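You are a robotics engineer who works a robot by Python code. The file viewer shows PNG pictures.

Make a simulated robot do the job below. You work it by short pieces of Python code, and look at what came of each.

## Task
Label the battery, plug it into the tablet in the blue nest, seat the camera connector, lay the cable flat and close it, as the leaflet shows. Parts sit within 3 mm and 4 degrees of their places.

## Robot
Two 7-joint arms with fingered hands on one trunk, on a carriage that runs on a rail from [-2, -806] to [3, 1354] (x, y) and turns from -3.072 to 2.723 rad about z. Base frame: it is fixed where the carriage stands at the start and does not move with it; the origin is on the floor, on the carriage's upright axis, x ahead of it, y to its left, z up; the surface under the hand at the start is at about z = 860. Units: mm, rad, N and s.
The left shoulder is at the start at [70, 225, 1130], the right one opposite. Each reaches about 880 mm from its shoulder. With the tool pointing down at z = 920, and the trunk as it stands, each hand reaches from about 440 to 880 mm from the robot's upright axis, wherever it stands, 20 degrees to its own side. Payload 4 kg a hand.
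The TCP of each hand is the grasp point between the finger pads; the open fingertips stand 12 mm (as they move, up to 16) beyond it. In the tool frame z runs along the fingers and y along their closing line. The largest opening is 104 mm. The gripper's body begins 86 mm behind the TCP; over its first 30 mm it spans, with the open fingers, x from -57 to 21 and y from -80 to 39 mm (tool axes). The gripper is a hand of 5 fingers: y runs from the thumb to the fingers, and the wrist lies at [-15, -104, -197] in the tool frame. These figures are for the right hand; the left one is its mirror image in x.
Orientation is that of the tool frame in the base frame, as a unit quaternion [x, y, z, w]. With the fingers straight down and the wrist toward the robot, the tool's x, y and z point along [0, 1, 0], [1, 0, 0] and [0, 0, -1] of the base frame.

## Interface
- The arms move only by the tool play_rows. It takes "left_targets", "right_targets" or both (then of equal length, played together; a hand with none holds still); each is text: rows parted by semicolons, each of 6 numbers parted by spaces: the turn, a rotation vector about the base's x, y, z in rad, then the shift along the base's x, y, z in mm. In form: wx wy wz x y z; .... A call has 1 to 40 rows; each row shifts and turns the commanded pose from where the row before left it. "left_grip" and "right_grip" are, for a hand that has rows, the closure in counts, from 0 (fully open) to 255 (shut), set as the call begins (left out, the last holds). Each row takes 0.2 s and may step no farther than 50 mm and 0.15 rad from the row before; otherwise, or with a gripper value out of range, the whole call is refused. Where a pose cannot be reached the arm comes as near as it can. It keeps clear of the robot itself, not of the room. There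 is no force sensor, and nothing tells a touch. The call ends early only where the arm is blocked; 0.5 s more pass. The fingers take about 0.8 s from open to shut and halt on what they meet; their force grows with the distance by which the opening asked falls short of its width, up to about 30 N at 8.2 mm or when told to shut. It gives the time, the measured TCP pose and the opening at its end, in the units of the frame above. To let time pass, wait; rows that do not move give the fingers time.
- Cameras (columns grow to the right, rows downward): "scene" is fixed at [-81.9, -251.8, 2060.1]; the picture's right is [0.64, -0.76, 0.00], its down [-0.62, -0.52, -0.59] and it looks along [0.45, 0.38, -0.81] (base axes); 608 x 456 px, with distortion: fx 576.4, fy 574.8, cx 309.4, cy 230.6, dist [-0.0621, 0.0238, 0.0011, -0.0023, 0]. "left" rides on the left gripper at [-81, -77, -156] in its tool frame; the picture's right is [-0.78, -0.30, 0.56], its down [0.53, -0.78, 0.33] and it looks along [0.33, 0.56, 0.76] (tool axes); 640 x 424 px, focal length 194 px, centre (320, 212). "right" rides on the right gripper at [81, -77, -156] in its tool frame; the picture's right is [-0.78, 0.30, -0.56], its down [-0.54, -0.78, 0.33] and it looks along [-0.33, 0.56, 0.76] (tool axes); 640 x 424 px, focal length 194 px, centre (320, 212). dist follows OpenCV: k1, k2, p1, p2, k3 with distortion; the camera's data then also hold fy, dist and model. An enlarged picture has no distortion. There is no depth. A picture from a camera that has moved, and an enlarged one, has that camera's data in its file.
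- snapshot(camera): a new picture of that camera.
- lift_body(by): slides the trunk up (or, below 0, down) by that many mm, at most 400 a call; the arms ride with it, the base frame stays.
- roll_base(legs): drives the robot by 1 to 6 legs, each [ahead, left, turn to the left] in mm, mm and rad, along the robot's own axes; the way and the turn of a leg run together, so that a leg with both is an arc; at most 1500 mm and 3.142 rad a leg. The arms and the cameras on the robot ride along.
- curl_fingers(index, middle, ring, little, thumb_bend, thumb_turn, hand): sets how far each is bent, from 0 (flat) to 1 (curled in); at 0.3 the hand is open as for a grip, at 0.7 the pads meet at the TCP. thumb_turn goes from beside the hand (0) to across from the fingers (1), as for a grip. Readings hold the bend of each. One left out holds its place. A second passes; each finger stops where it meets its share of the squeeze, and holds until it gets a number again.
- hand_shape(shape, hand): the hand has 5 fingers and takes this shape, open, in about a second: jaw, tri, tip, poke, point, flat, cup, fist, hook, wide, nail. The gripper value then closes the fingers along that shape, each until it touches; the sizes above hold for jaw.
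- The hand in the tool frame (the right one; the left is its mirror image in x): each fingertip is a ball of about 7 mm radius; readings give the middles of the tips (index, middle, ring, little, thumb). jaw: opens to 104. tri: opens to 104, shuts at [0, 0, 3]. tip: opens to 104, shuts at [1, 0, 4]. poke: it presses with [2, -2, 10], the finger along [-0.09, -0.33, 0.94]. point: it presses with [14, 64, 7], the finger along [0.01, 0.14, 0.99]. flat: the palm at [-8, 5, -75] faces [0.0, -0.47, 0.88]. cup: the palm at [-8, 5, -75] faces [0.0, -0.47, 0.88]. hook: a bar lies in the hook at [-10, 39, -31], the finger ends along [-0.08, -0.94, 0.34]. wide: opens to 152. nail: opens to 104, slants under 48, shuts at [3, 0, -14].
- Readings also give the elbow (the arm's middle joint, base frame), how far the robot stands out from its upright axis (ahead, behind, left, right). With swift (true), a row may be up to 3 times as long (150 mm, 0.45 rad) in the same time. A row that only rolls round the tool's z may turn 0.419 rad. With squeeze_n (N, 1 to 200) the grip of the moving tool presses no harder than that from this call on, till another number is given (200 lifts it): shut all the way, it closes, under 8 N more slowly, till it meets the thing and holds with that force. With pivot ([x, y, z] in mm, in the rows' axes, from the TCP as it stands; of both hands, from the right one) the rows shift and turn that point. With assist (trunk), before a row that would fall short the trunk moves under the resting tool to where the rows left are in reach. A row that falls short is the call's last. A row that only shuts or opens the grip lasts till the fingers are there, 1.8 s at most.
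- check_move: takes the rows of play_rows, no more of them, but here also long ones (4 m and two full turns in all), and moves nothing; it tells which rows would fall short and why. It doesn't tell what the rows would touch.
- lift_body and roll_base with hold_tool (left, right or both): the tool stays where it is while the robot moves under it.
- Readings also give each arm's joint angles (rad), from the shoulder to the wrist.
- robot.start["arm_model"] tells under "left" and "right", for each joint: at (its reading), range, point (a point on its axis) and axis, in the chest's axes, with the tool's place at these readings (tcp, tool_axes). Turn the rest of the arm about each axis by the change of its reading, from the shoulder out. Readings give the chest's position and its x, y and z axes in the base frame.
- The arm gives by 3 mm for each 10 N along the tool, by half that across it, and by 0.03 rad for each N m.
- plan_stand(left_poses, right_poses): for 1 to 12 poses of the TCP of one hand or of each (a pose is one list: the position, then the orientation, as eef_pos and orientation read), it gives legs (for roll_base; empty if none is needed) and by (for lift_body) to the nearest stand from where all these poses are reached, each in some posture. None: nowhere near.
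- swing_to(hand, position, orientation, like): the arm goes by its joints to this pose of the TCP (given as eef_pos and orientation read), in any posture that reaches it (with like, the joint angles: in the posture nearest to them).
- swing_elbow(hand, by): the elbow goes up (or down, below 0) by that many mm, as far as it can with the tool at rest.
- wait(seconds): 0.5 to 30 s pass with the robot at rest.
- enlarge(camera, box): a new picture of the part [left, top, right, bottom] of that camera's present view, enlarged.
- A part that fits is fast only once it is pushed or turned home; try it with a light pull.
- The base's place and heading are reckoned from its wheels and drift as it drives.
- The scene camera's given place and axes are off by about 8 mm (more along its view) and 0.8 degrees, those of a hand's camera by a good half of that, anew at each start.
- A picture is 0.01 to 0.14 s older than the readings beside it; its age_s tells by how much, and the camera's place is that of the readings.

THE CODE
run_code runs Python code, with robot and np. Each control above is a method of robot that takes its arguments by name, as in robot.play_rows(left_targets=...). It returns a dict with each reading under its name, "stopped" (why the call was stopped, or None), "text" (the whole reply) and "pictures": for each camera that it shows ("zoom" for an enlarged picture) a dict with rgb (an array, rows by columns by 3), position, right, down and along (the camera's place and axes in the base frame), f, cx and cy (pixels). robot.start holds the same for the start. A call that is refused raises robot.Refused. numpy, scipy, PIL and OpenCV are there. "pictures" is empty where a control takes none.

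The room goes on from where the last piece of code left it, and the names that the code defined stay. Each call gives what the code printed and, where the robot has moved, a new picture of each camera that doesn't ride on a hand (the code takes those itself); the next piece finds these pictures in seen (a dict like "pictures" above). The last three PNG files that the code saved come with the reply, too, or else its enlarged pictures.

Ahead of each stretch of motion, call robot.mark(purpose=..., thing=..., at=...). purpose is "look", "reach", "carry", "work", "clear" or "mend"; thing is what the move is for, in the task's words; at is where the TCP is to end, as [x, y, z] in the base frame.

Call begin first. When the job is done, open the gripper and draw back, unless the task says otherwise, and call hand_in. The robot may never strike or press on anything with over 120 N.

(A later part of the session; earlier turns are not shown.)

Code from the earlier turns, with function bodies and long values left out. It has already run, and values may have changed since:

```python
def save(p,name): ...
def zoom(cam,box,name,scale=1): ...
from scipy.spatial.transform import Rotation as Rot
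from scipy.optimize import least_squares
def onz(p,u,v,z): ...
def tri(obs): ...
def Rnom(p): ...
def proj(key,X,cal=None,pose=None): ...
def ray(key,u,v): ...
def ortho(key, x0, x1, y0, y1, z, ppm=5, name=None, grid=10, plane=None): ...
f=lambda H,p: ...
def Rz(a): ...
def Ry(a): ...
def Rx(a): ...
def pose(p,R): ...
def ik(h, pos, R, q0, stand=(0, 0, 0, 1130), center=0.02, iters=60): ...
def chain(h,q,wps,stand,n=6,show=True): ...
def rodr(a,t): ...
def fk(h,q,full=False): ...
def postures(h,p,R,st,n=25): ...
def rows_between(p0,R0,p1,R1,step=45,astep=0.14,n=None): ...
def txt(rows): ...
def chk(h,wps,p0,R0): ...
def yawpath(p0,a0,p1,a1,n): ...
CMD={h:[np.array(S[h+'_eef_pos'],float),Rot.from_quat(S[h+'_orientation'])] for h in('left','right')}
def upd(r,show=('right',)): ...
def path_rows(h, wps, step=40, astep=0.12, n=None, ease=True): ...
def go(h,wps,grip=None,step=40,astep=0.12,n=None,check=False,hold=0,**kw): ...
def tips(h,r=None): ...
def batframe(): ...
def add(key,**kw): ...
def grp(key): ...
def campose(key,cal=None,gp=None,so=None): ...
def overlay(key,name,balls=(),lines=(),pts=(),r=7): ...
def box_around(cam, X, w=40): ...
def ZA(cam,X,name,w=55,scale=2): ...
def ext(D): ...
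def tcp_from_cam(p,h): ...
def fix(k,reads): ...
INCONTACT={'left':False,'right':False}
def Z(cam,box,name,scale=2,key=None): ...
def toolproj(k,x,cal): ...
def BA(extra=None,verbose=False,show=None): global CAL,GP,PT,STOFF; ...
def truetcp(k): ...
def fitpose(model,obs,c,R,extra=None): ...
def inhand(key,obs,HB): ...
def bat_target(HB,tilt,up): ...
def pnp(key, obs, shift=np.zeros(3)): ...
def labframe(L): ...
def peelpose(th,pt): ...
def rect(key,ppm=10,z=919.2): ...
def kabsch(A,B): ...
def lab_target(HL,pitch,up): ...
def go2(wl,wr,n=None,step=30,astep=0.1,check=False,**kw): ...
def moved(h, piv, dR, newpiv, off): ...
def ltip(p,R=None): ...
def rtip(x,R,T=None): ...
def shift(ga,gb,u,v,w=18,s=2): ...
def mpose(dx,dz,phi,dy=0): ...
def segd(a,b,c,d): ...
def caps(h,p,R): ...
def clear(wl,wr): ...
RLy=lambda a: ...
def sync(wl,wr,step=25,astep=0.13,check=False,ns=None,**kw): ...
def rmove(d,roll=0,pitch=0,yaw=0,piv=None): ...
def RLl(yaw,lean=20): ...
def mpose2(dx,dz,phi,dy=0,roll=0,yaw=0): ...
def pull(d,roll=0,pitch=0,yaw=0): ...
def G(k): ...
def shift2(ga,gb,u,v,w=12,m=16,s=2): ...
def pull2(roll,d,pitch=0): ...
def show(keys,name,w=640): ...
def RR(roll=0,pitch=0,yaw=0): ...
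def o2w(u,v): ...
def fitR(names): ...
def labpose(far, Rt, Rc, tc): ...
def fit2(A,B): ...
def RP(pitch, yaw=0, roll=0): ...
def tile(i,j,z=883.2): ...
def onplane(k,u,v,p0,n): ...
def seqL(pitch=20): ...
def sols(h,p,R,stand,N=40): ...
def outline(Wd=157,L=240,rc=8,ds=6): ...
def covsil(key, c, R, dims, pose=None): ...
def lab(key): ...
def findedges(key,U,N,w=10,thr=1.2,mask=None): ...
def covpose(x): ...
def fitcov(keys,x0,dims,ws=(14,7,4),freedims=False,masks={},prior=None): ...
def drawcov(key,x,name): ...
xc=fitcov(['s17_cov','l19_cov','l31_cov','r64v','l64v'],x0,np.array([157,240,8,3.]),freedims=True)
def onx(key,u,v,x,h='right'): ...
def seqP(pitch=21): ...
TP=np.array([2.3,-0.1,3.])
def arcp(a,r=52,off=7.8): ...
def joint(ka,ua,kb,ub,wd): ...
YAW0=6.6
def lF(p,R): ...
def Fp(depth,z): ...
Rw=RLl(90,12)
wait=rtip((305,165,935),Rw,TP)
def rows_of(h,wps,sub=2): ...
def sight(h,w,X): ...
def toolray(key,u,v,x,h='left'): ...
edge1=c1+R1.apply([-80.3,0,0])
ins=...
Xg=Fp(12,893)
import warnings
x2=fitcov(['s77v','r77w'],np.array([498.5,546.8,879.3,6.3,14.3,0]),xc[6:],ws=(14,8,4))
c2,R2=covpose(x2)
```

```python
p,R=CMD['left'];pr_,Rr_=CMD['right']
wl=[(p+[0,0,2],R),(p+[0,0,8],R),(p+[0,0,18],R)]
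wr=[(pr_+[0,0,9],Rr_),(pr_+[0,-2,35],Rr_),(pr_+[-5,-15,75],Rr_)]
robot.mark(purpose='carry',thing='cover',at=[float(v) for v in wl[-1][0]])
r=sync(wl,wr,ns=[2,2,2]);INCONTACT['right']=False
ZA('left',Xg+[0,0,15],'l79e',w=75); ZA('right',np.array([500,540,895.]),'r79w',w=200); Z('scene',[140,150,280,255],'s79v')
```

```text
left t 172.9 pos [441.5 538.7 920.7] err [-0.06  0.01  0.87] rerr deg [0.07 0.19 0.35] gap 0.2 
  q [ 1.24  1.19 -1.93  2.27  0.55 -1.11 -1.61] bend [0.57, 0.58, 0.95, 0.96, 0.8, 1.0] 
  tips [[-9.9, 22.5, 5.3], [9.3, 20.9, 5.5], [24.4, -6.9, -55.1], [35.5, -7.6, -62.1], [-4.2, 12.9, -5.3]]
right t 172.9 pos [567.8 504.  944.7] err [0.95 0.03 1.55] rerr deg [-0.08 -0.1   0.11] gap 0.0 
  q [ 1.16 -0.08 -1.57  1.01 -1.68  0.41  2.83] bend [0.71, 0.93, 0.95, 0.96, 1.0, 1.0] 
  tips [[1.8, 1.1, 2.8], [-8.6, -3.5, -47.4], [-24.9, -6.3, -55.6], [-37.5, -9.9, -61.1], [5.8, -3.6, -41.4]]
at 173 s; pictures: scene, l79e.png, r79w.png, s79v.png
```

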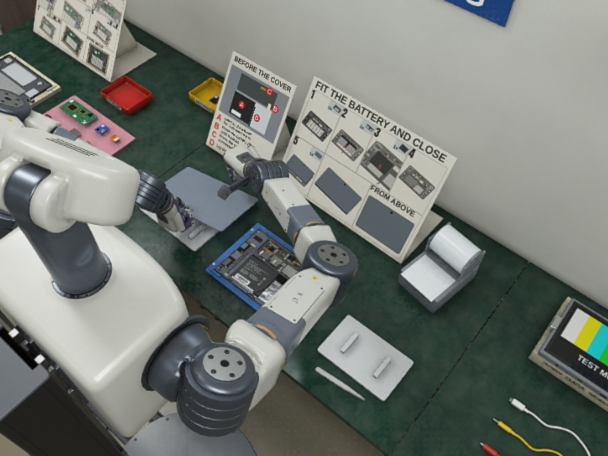

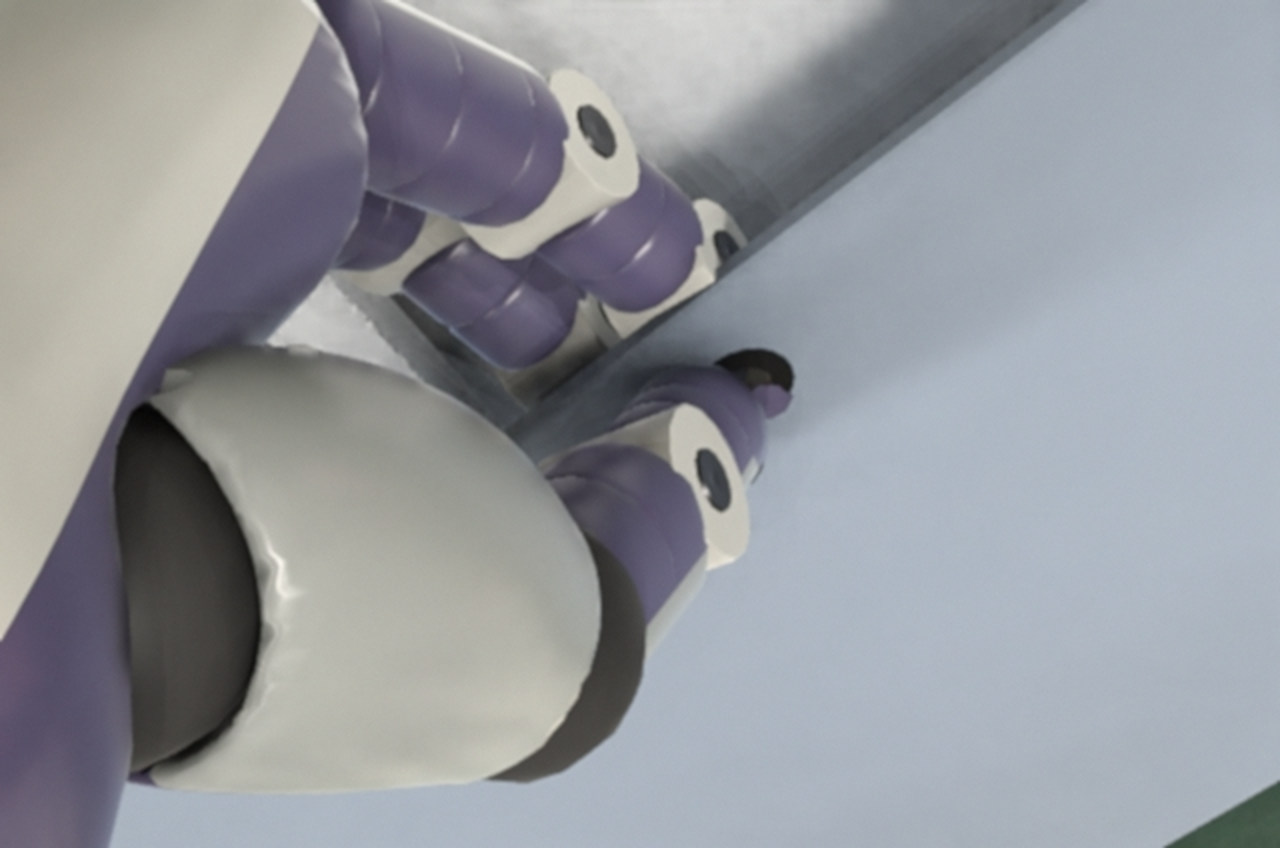

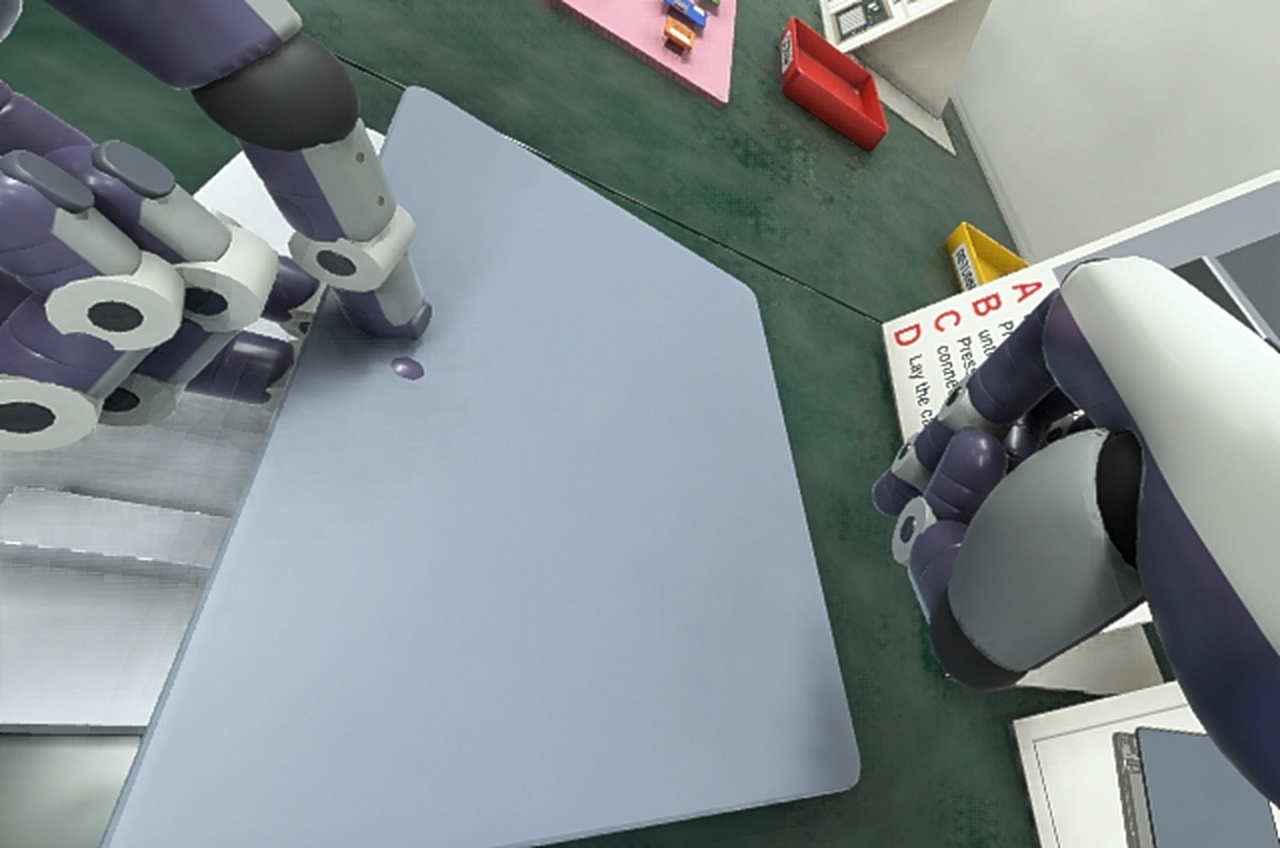

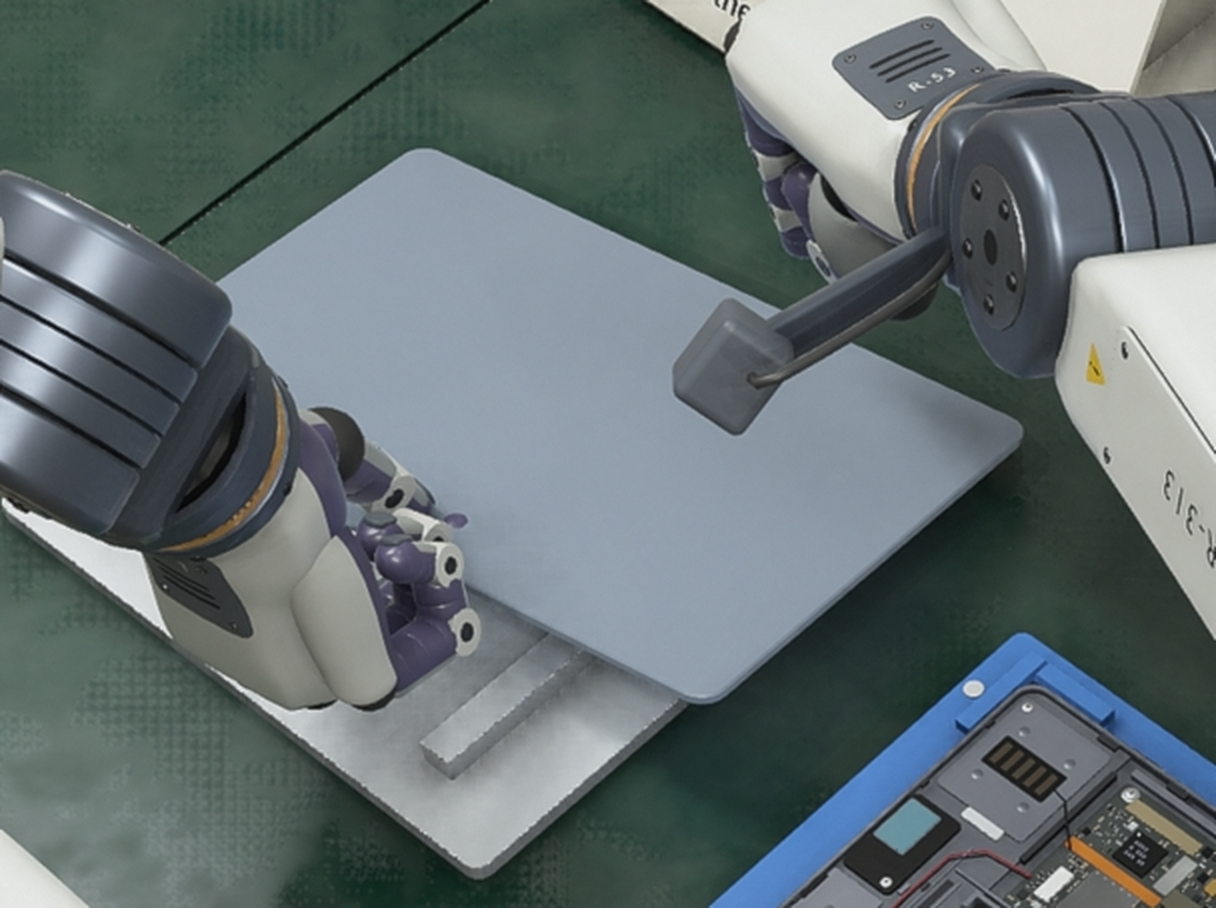

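```python
def fitpts(obs,x0,dims=None):
    # obs: (key,u,v,corner sx,sy) rough corner fit
    def f(x):
        c,R=covpose(x);return np.concatenate([proj(k,c+R.apply([sx*78,sy*118,2]))-[u,v] for k,u,v,sx,sy in obs])
    s=least_squares(f,x0[:6]);print(s.x.round(1),s.fun.round());return s.x
x0=fitpts([('s79v',425,150,1,1),('s79v',1021,431,1,-1),('s79v',703,698,-1,-1),('r79w',412,87,-1,1),('r79w',752,289,1,1),('r79w',856,785,1,-1)],x2)
x3=fitcov(['s79v','r79w'],x0,xc[6:],ws=(10,6,4))
c3,R3=covpose(x3)
def corners(x):
    c,R=covpose(x);return np.array([c+R.apply([sx*78,sy*118,0]) for sx,sy in((-1,-1),(-1,1),(1,-1),(1,1))]).round(1)
print(corners(x3));print('tips',R3.inv().apply(tips('left')[[0,1,4]]-c3).round(1))
drawcov('r79w',x3,'d1')
```

```text
[494.9 548.9 887.8   6.7  12.7  -3.7] [-1.  0.  2.  0. -1.  2.  1. -2. -1.  4.  2. -2.]
[496.42 550.45 886.38   7.08  12.71  -3.4  161.01 241.3    8.74   2.71] {'s79v': (90, 0.16), 'r79w': (105, 0.17)}
[[437.  424.4 910.4]
 [404.9 657.8 896.7]
 [588.  443.1 876. ]
 [555.9 676.5 862.4]]
tips [[-63.    5.2  -1.6]
 [-62.4 -14.1  -1.3]
 [-70.7  -1.3  10.1]]
at 173 s; pictures: d1.png
```

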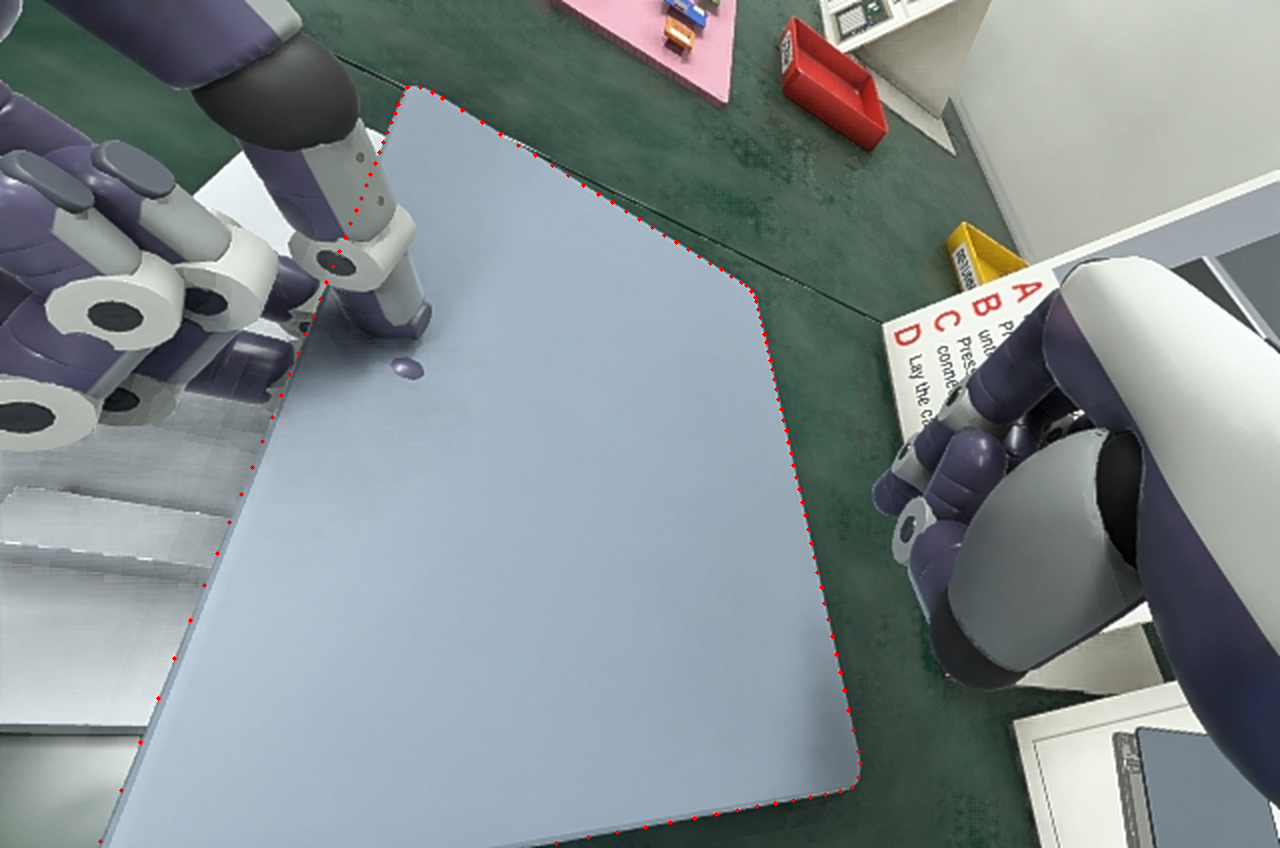

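```python
def inhand(x):
    c,R=covpose(x);p,Q=CMD['left'];return Q.inv().apply(c-p),Q.inv()*R
def handfor(c,yaw,pitch,roll=0,IH_=None):
    t,Rr_=IH_ or IH;R=Rz(yaw)*Ry(pitch)*Rx(roll);Q=R*Rr_.inv();return (np.array(c,float)-Q.apply(t),Q)
IH=inhand(x3);print(IH[0],IH[1].as_matrix().round(3))
wl=[handfor((496.5,550,900),7,11,-2),handfor((497,545,925),7,8,0)]
wr=[rtip((520,400,975),RLl(80,16),TP),rtip((400,255,965),Rw,TP),wait]
print([clear(a,b)[0] for a in wl for b in wr[:1]])
robot.mark(purpose='carry',thing='cover',at=[float(v) for v in wl[-1][0]])
r=go2(wl,wr,step=45,astep=0.1)
cp=np.array([497,545,925.])
ZA('left',Xg+[0,0,40],'l80e',w=75); ZA('left',cp,'l80w',w=200); ZA('right',cp,'r80w',w=60); ZA('scene',cp,'s80v',w=72)
```

```text
[-5.38  3.32 65.01] [[-0.01 -1.   -0.06]
 [-0.26  0.06 -0.96]
 [ 0.96  0.01 -0.26]]
[(118, 'th2', 'idx2'), (110, 'th2', 'idx2')]
left t 175.7 pos [440.1 531.2 954.3] err [ 0.41 -0.61  0.87] rerr deg [-0.03 -0.04  0.05] gap 0.2 
  q [ 1.26  1.19 -1.91  2.36  0.47 -1.25 -1.58] bend [0.57, 0.58, 0.95, 0.96, 0.8, 1.0] 
  tips [[-9.9, 22.5, 5.3], [9.3, 20.9, 5.5], [24.4, -6.9, -55.1], [35.5, -7.6, -62.1], [-4.2, 12.9, -5.3]]
right t 175.7 pos [306.7 164.7 938.7] err [-0.9  -1.07  2.44] rerr deg [ 0.29 -0.11 -0.01] gap 0.0 
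  q [ 1.11  1.07 -1.77  2.29 -1.77  0.47  2.64] bend [0.71, 0.93, 0.95, 0.96, 1.0, 1.0] 
  tips [[1.8, 1.1, 2.8], [-8.6, -3.5, -47.4], [-24.9, -6.3, -55.6], [-37.5, -9.9, -61.1], [5.8, -3.6, -41.4]]
at 176 s; pictures: scene, l80w.png, r80w.png, s80v.png
```

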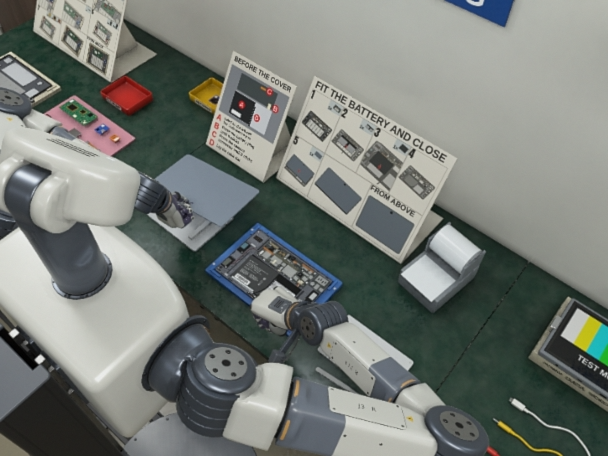

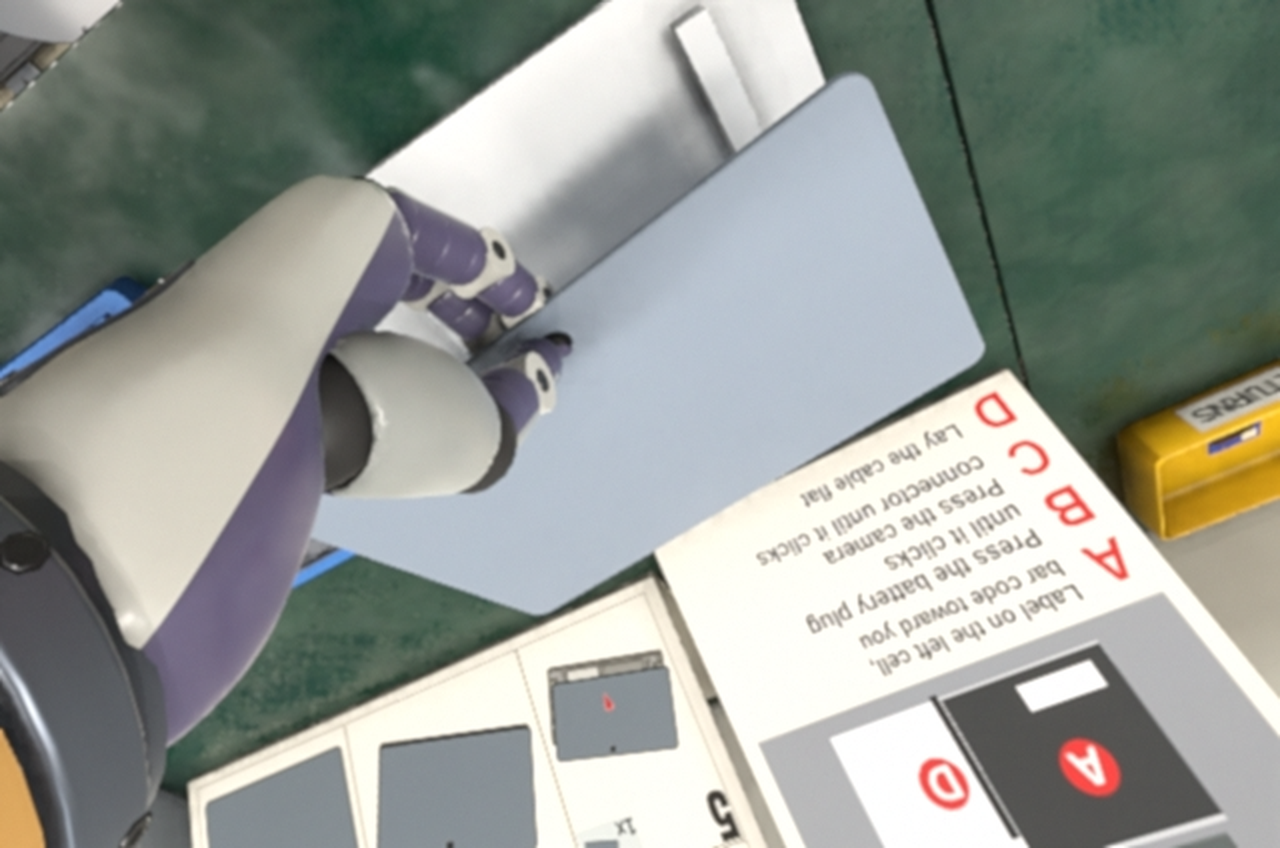

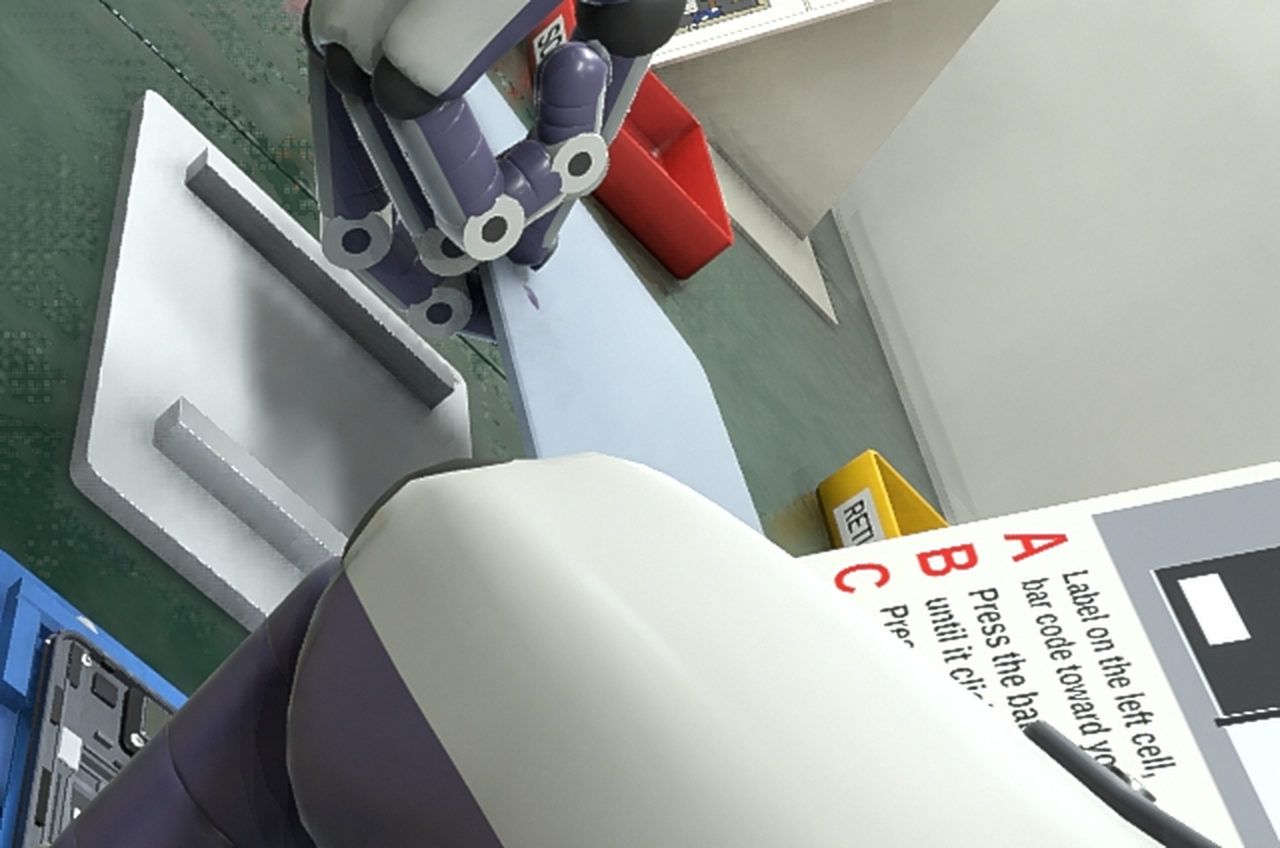

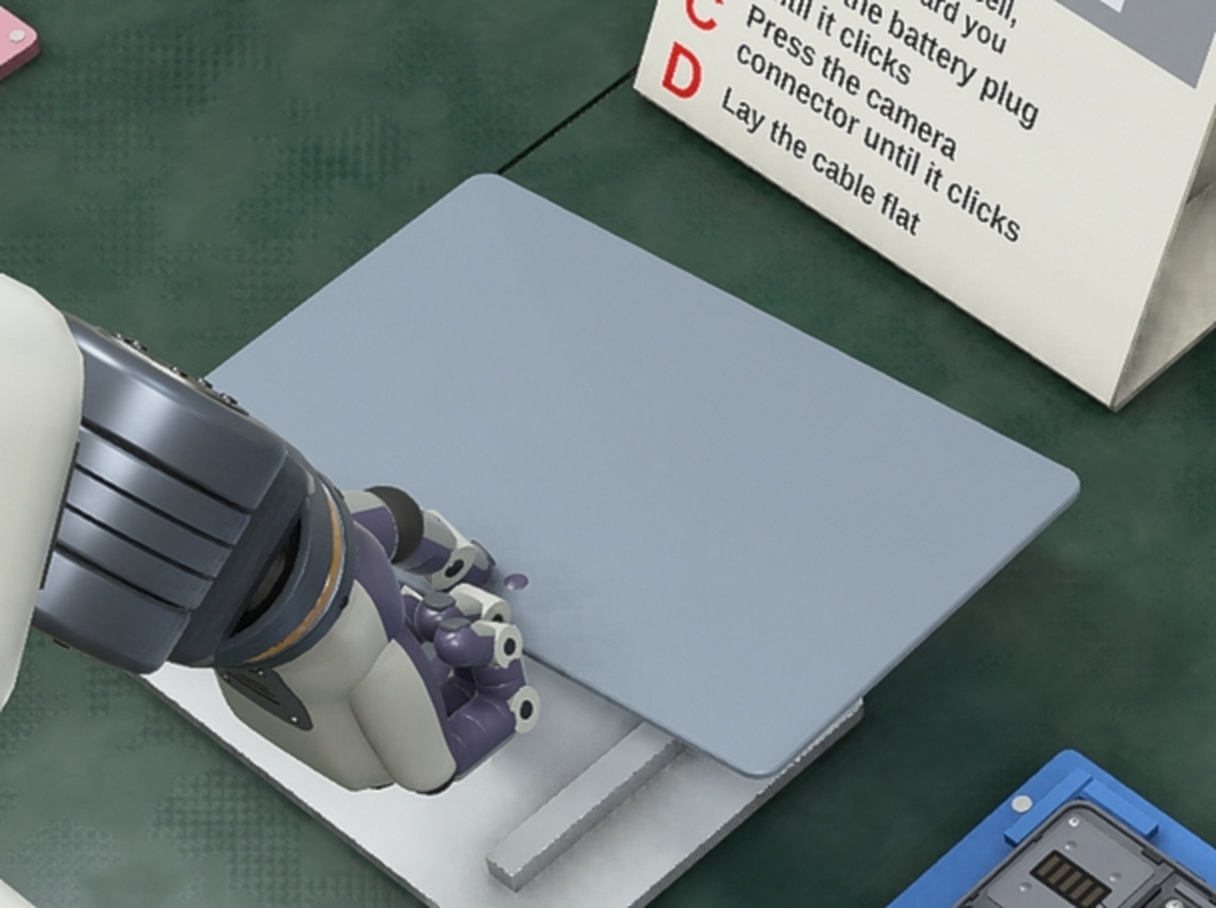

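```python
x0=fitpts([('s80v',485,175,1,1),('s80v',1078,483,1,-1),('s80v',762,772,-1,-1),('l80w',856,76,-1,1),('l80w',982,353,1,1),('l80w',540,612,1,-1)],np.array([497,545,925,7,8,0.]))
x4=fitcov(['s80v','l80w'],x0,xc[6:],ws=(8,5,4))
print(corners(x4));IH2=inhand(x4);print(IH2[0],IH[0],np.degrees((IH[1].inv()*IH2[1]).as_rotvec()))
c4,R4=covpose(x4);print('tips',R4.inv().apply(tips('left')[[0,1,4]]-c4).round(1))
drawcov('l80w',x4,'d1')
```

```text
[496.8 544.2 926.8   6.8   8.7  -0.4] [-2. -2.  1. -1. -1. -1. -1. -0. -3.  1. -0. -2.]
[495.52 543.38 928.88   7.01   8.51   0.11 161.01 241.31   8.74   2.71] {'s80v': (77, 0.27), 'l80w': (93, 0.25)}
[[433.3 416.8 940.2]
 [404.6 651.1 940.7]
 [586.5 435.7 917.1]
 [557.7 669.9 917.6]]
[-4.16  0.33 61.94] [-5.38  3.32 65.01] [0.11 0.51 0.01]
tips [[-60.2   5.9  -5.7]
 [-59.7 -13.3  -5.3]
 [-68.   -0.4   5.9]]
at 176 s; pictures: d1.png
```

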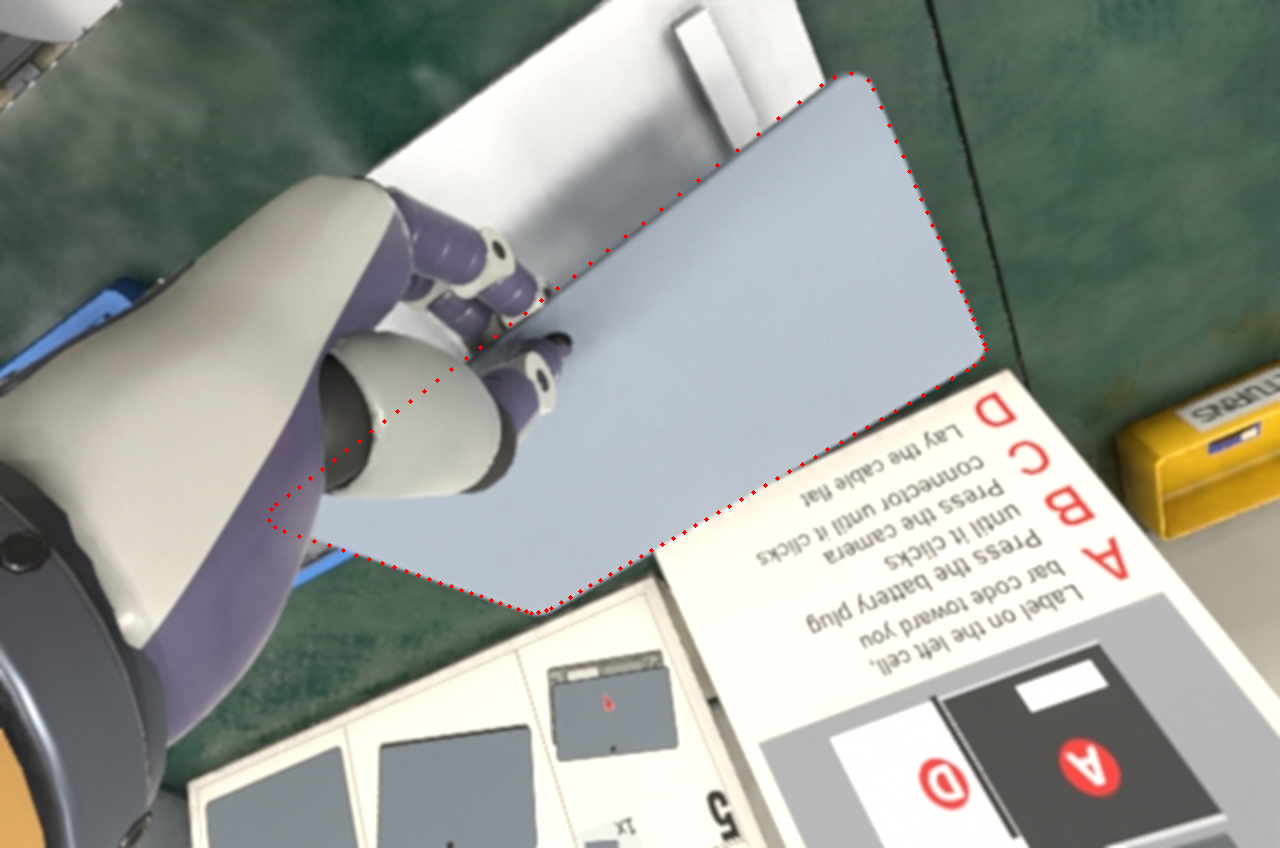

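```python
IH=((IH[0]+IH2[0])/2,IH2[1])
p0,Q0=CMD['left'];print(p0)
def hw(x,y,z,yaw): return (np.array([x,y,z],float),Rz(yaw-7)*Q0)
hoverc=handfor((440.4,258,906),180,9.5)
turn=[hw(452,487,955,45),hw(466,412,955,90),hw(485,330,953,135),hw(496,278,946,167),hoverc]
print(hoverc[0])
def covclear(wl,wr):
    p,Q=wl;c=p+Q.apply(IH[0]);R=Q*IH[1];C=caps('right',*wr);pts=c+R.apply(np.c_[outline(161,241,8,12)[0],np.zeros(len(outline(161,241,8,12)[0]))])
    return round(min(segd(q,q+1e-3,a,b)-r for q in pts for a,b,r in C.values())),pts[:,0].max().round(),pts[:,0].min().round(),pts[:,1].max().round(),pts[:,2].min().round()
rows=path_rows('left',turn,30,0.14);p,Q=CMD['left']
for i,rw in enumerate(rows):
    p=p+rw[3:];Q=Rot.from_rotvec(rw[:3])*Q
    if i%2==0 or i==len(rows)-1: print(i,p.round(),covclear((p,Q),CMD['right']),clear((p,Q),CMD['right'])[0])
go('left',turn,step=30,astep=0.14,check=True)
print(robot.check_move(left_targets=txt(rows_of('left',turn+[handfor((440.4,258,893),180,9.5),lF((535,258,884),RP(40,180))],3)))['text'][:200])
```

```text
[439.69 531.81 953.43]
[497.59 263.35 933.49]
0 [441. 528. 954.] (243, np.float64(596.0), np.float64(397.0), np.float64(676.0), np.float64(915.0)) (261, 'palmB', 'idx2')
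2 [446. 511. 955.] (248, np.float64(618.0), np.float64(373.0), np.float64(682.0), np.float64(916.0)) (222, 'wr', 'palmB')
4 [451. 491. 955.] (259, np.float64(627.0), np.float64(353.0), np.float64(673.0), np.float64(916.0)) (179, 'wr', 'palmB')
6 [456. 467. 955.] (269, np.float64(623.0), np.float64(341.0), np.float64(647.0), np.float64(916.0)) (148, 'wr', 'palmB')
8 [461. 440. 955.] (250, np.float64(608.0), np.float64(336.0), np.float64(605.0), np.float64(916.0)) (136, 'wr', 'palmB')
10 [466. 413. 955.] (202, np.float64(582.0), np.float64(340.0), np.float64(551.0), np.float64(916.0)) (115, 'cam', 'palmB')
12 [472. 384. 955.] (146, np.float64(587.0), np.float64(316.0), np.float64(545.0), np.float64(916.0)) (98, 'cam', 'palmB')
14 [479. 355. 954.] (98, np.float64(586.0), np.float64(304.0), np.float64(529.0), np.float64(915.0)) (110, 'cam', 'palmB')
16 [486. 327. 953.] (77, np.float64(577.0), np.float64(303.0), np.float64(502.0), np.float64(914.0)) (140, 'cam', 'palmB')
18 [492. 300. 950.] (65, np.float64(562.0), np.float64(315.0), np.float64(462.0), np.float64(912.0)) (161, 'th2', 'lit')
20 [496. 276. 945.] (37, np.float64(540.0), np.float64(338.0), np.float64(416.0), np.float64(907.0)) (150, 'th', 'lit')
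22 [498. 263. 933.] (55, np.float64(520.0), np.float64(361.0), np.float64(378.0), np.float64(893.0)) (146, 'th', 'lit')
23 rows: every row is in reach
left fingertips at the last pose, as now bent (base frame): [[502.0, 252.0, 913.0], [501.0, 271.0, 912.0], [545.0, 289.0, 962.0], [552.0, 301.0, 965.0], [508.0, 259.0, 925.0]]
every row is in reach
left fingertips at the last pose, as now bent (base frame): [[539.0, 247.0, 877.0], [538.0, 266.0, 878.0], [566.0, 282.0, 938.0], [571.0, 293.0, 944.0], [541.0, 253.0, 891.0]]
at 176 s; pictures: scene
```

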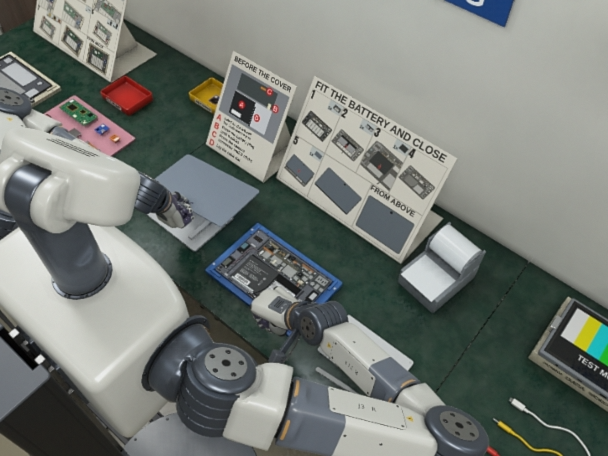

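```python
robot.mark(purpose='carry',thing='cover',at=[float(v) for v in hoverc[0]])
r=go('left',turn,step=26,astep=0.115)
print(r['chest position'])
cp=np.array([440,258,895.])
ZA('left',cp,'l81w',w=200); ZA('right',cp+[-30,0,0],'r81w',w=120); ZA('scene',cp,'s81v',w=78)
```

```text
left t 181.7 pos [496.4 262.7 934. ] err [-1.19 -0.65  0.51] rerr deg [ 0.32 -0.09  0.01] gap 0.4 
  q [ 1.25  0.09 -1.54  0.82  1.7  -1.7   0.69] bend [0.56, 0.58, 0.95, 0.96, 0.8, 1.0] 
  tips [[-10.1, 23.6, 4.9], [9.3, 20.9, 5.5], [24.4, -6.9, -55.1], [35.5, -7.6, -62.1], [-4.5, 13.5, -6.0]]
[-0.6, 240.1, 1292.8]
at 182 s; pictures: scene, l81w.png, r81w.png, s81v.png
```

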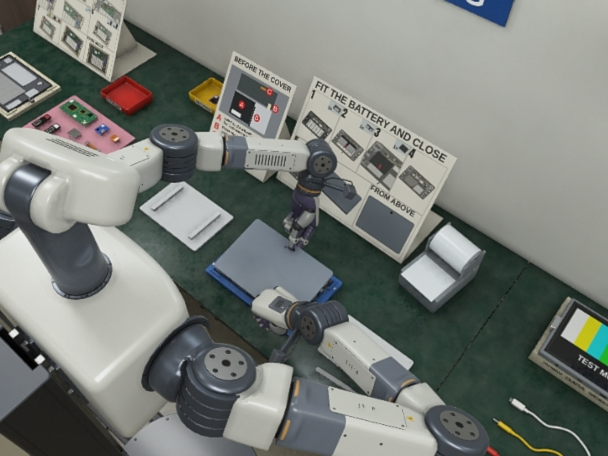

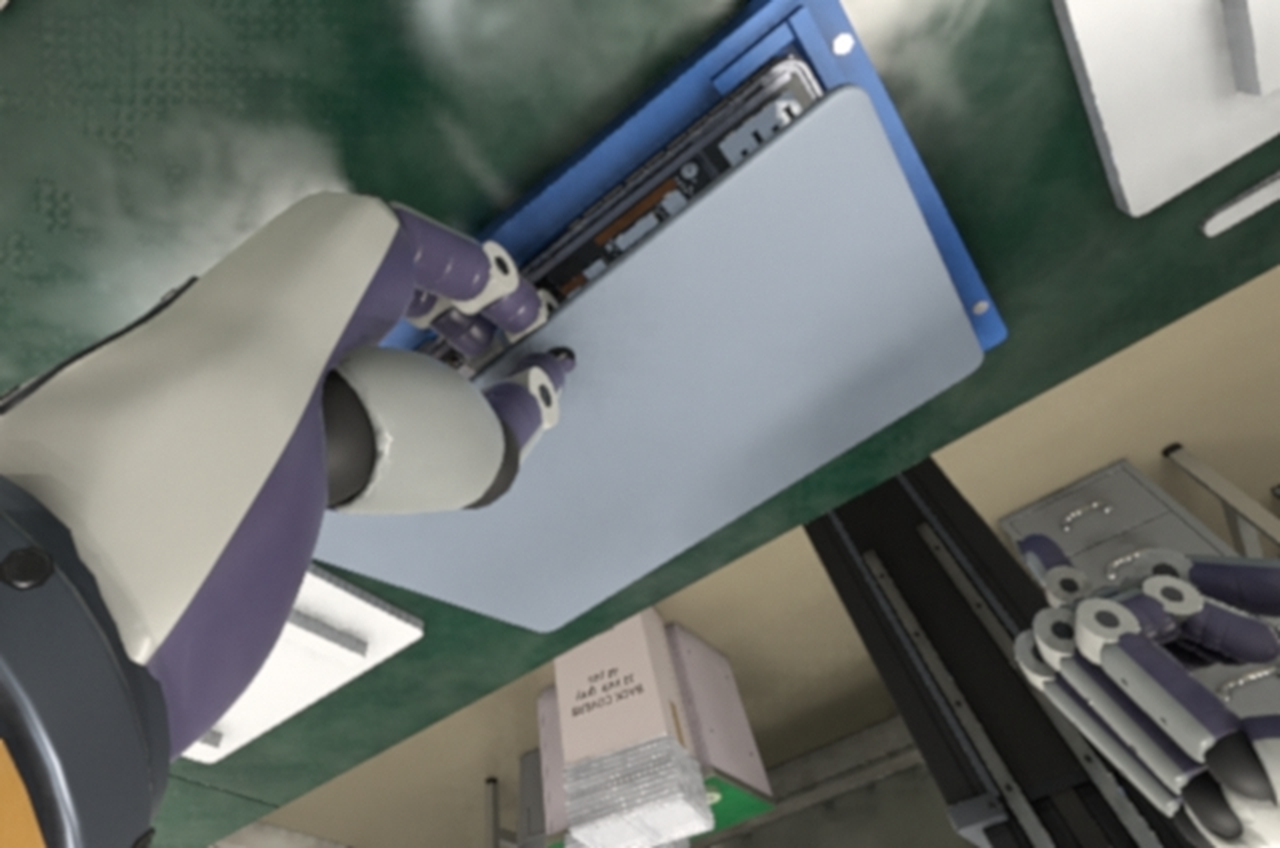

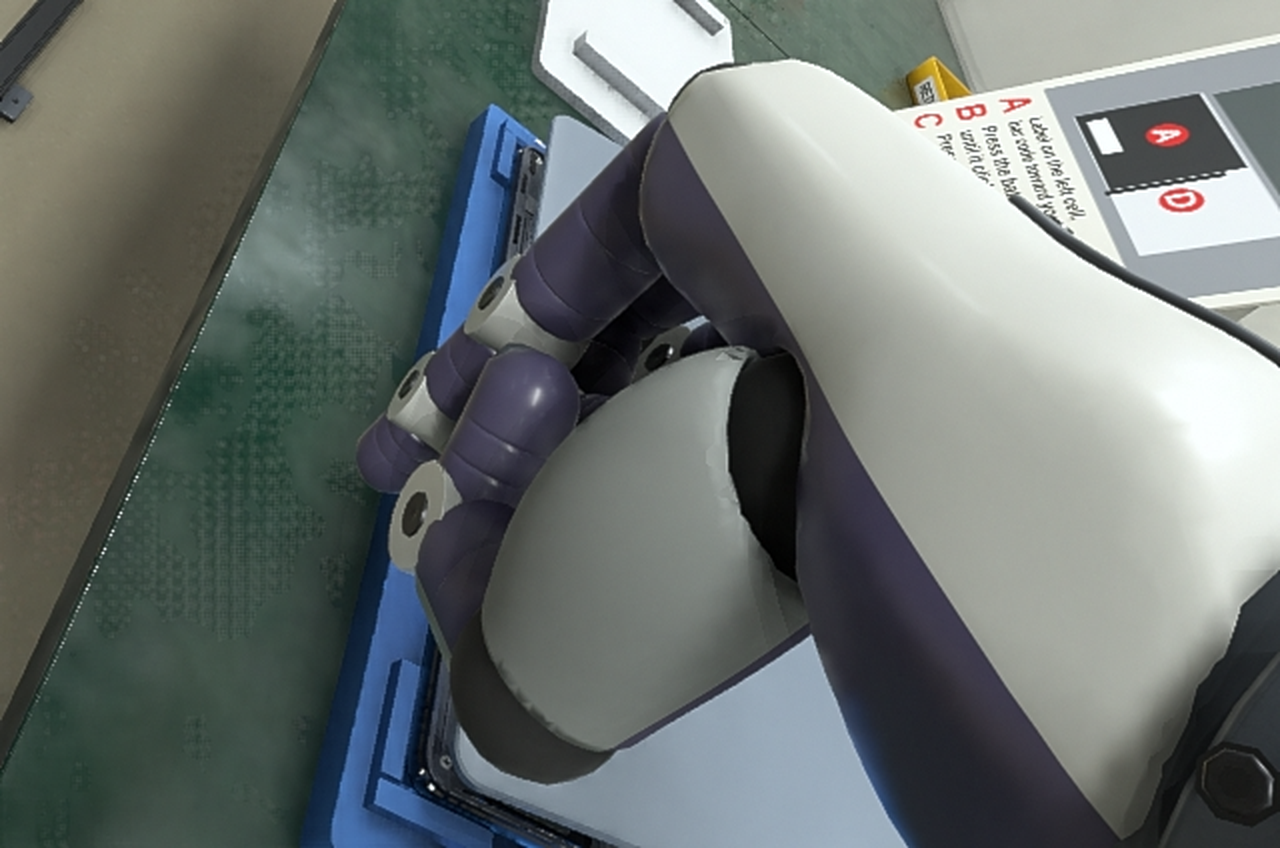

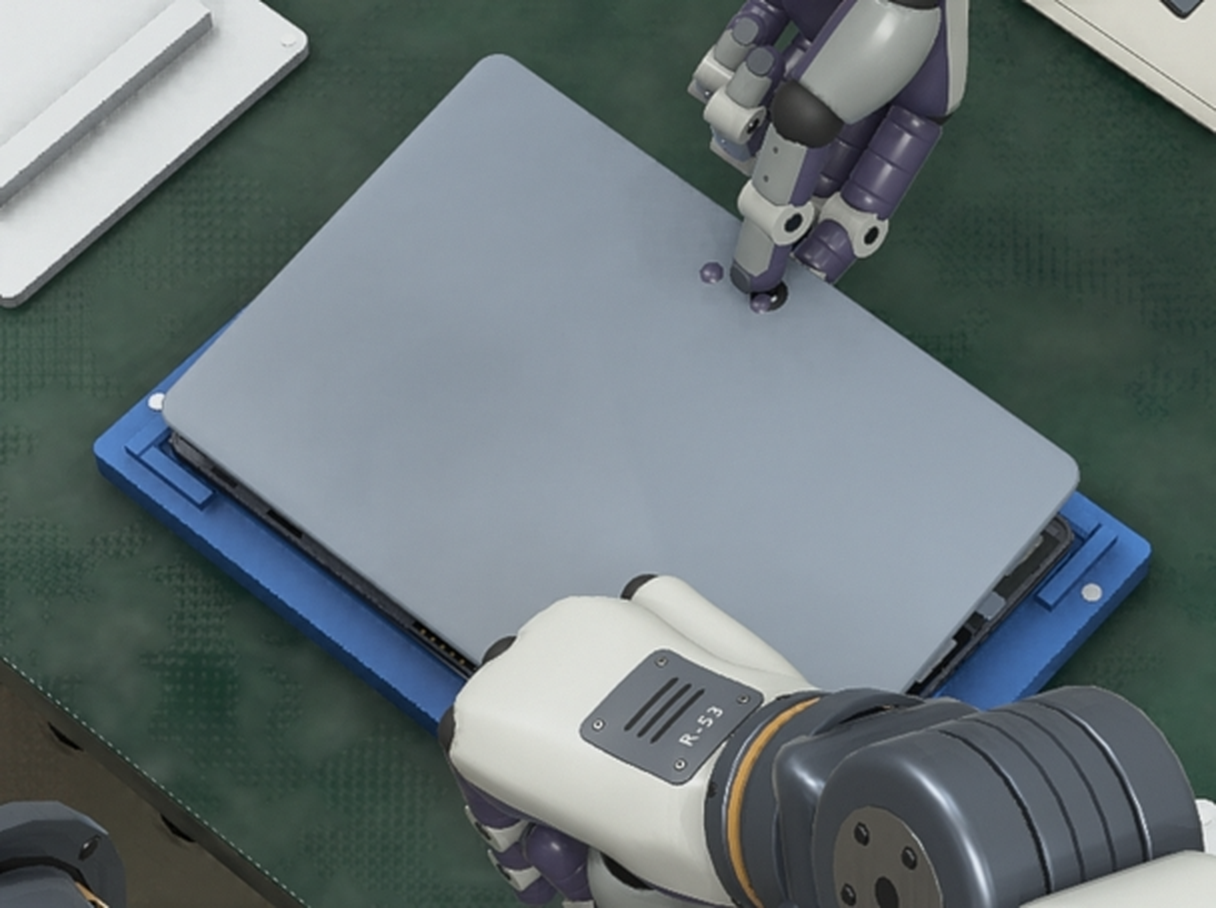

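```python
print('scene dots',proj('s81v',np.array([PT['nNL'],PT['nFR']])).round(1))
print('left',proj('l81w',np.array([PT['nFR'],PT['nNR'],PT['b1']])).round(1))
print('right',proj('r81w',np.array([PT['scNR'],PT['scNL'],PT['nNL']])).round(1))
ZA('right',np.array([368,145,882.]),'r81a',w=30); ZA('right',np.array([366,365,885.]),'r81b',w=25); ZA('left',np.array([505,150,890.]),'l81a',w=70)
print(proj('r81a',np.array([PT['scNR'],PT['nNR']])).round(1),proj('r81b',np.array([PT['scNL'],PT['nNL']])).round(1),proj('l81a',np.array([PT['nFR'],PT['b1']])).round(1))
```

```text
scene dots [[ 157.9  401.1]
 [1091.3  592.4]]
left [[837.7  42.5]
 [977.1 306.1]
 [686.  169.3]]
right [[444.7 758.1]
 [541.4 160.6]
 [540.3 144.9]]
[[584.1 459.2]
 [523.1 890.5]] [[627.5 465.1]
 [622.2 390.1]] [[756.8 216.2]
 [323.3 578.5]]
at 182 s; pictures: r81a.png, r81b.png, l81a.png
```

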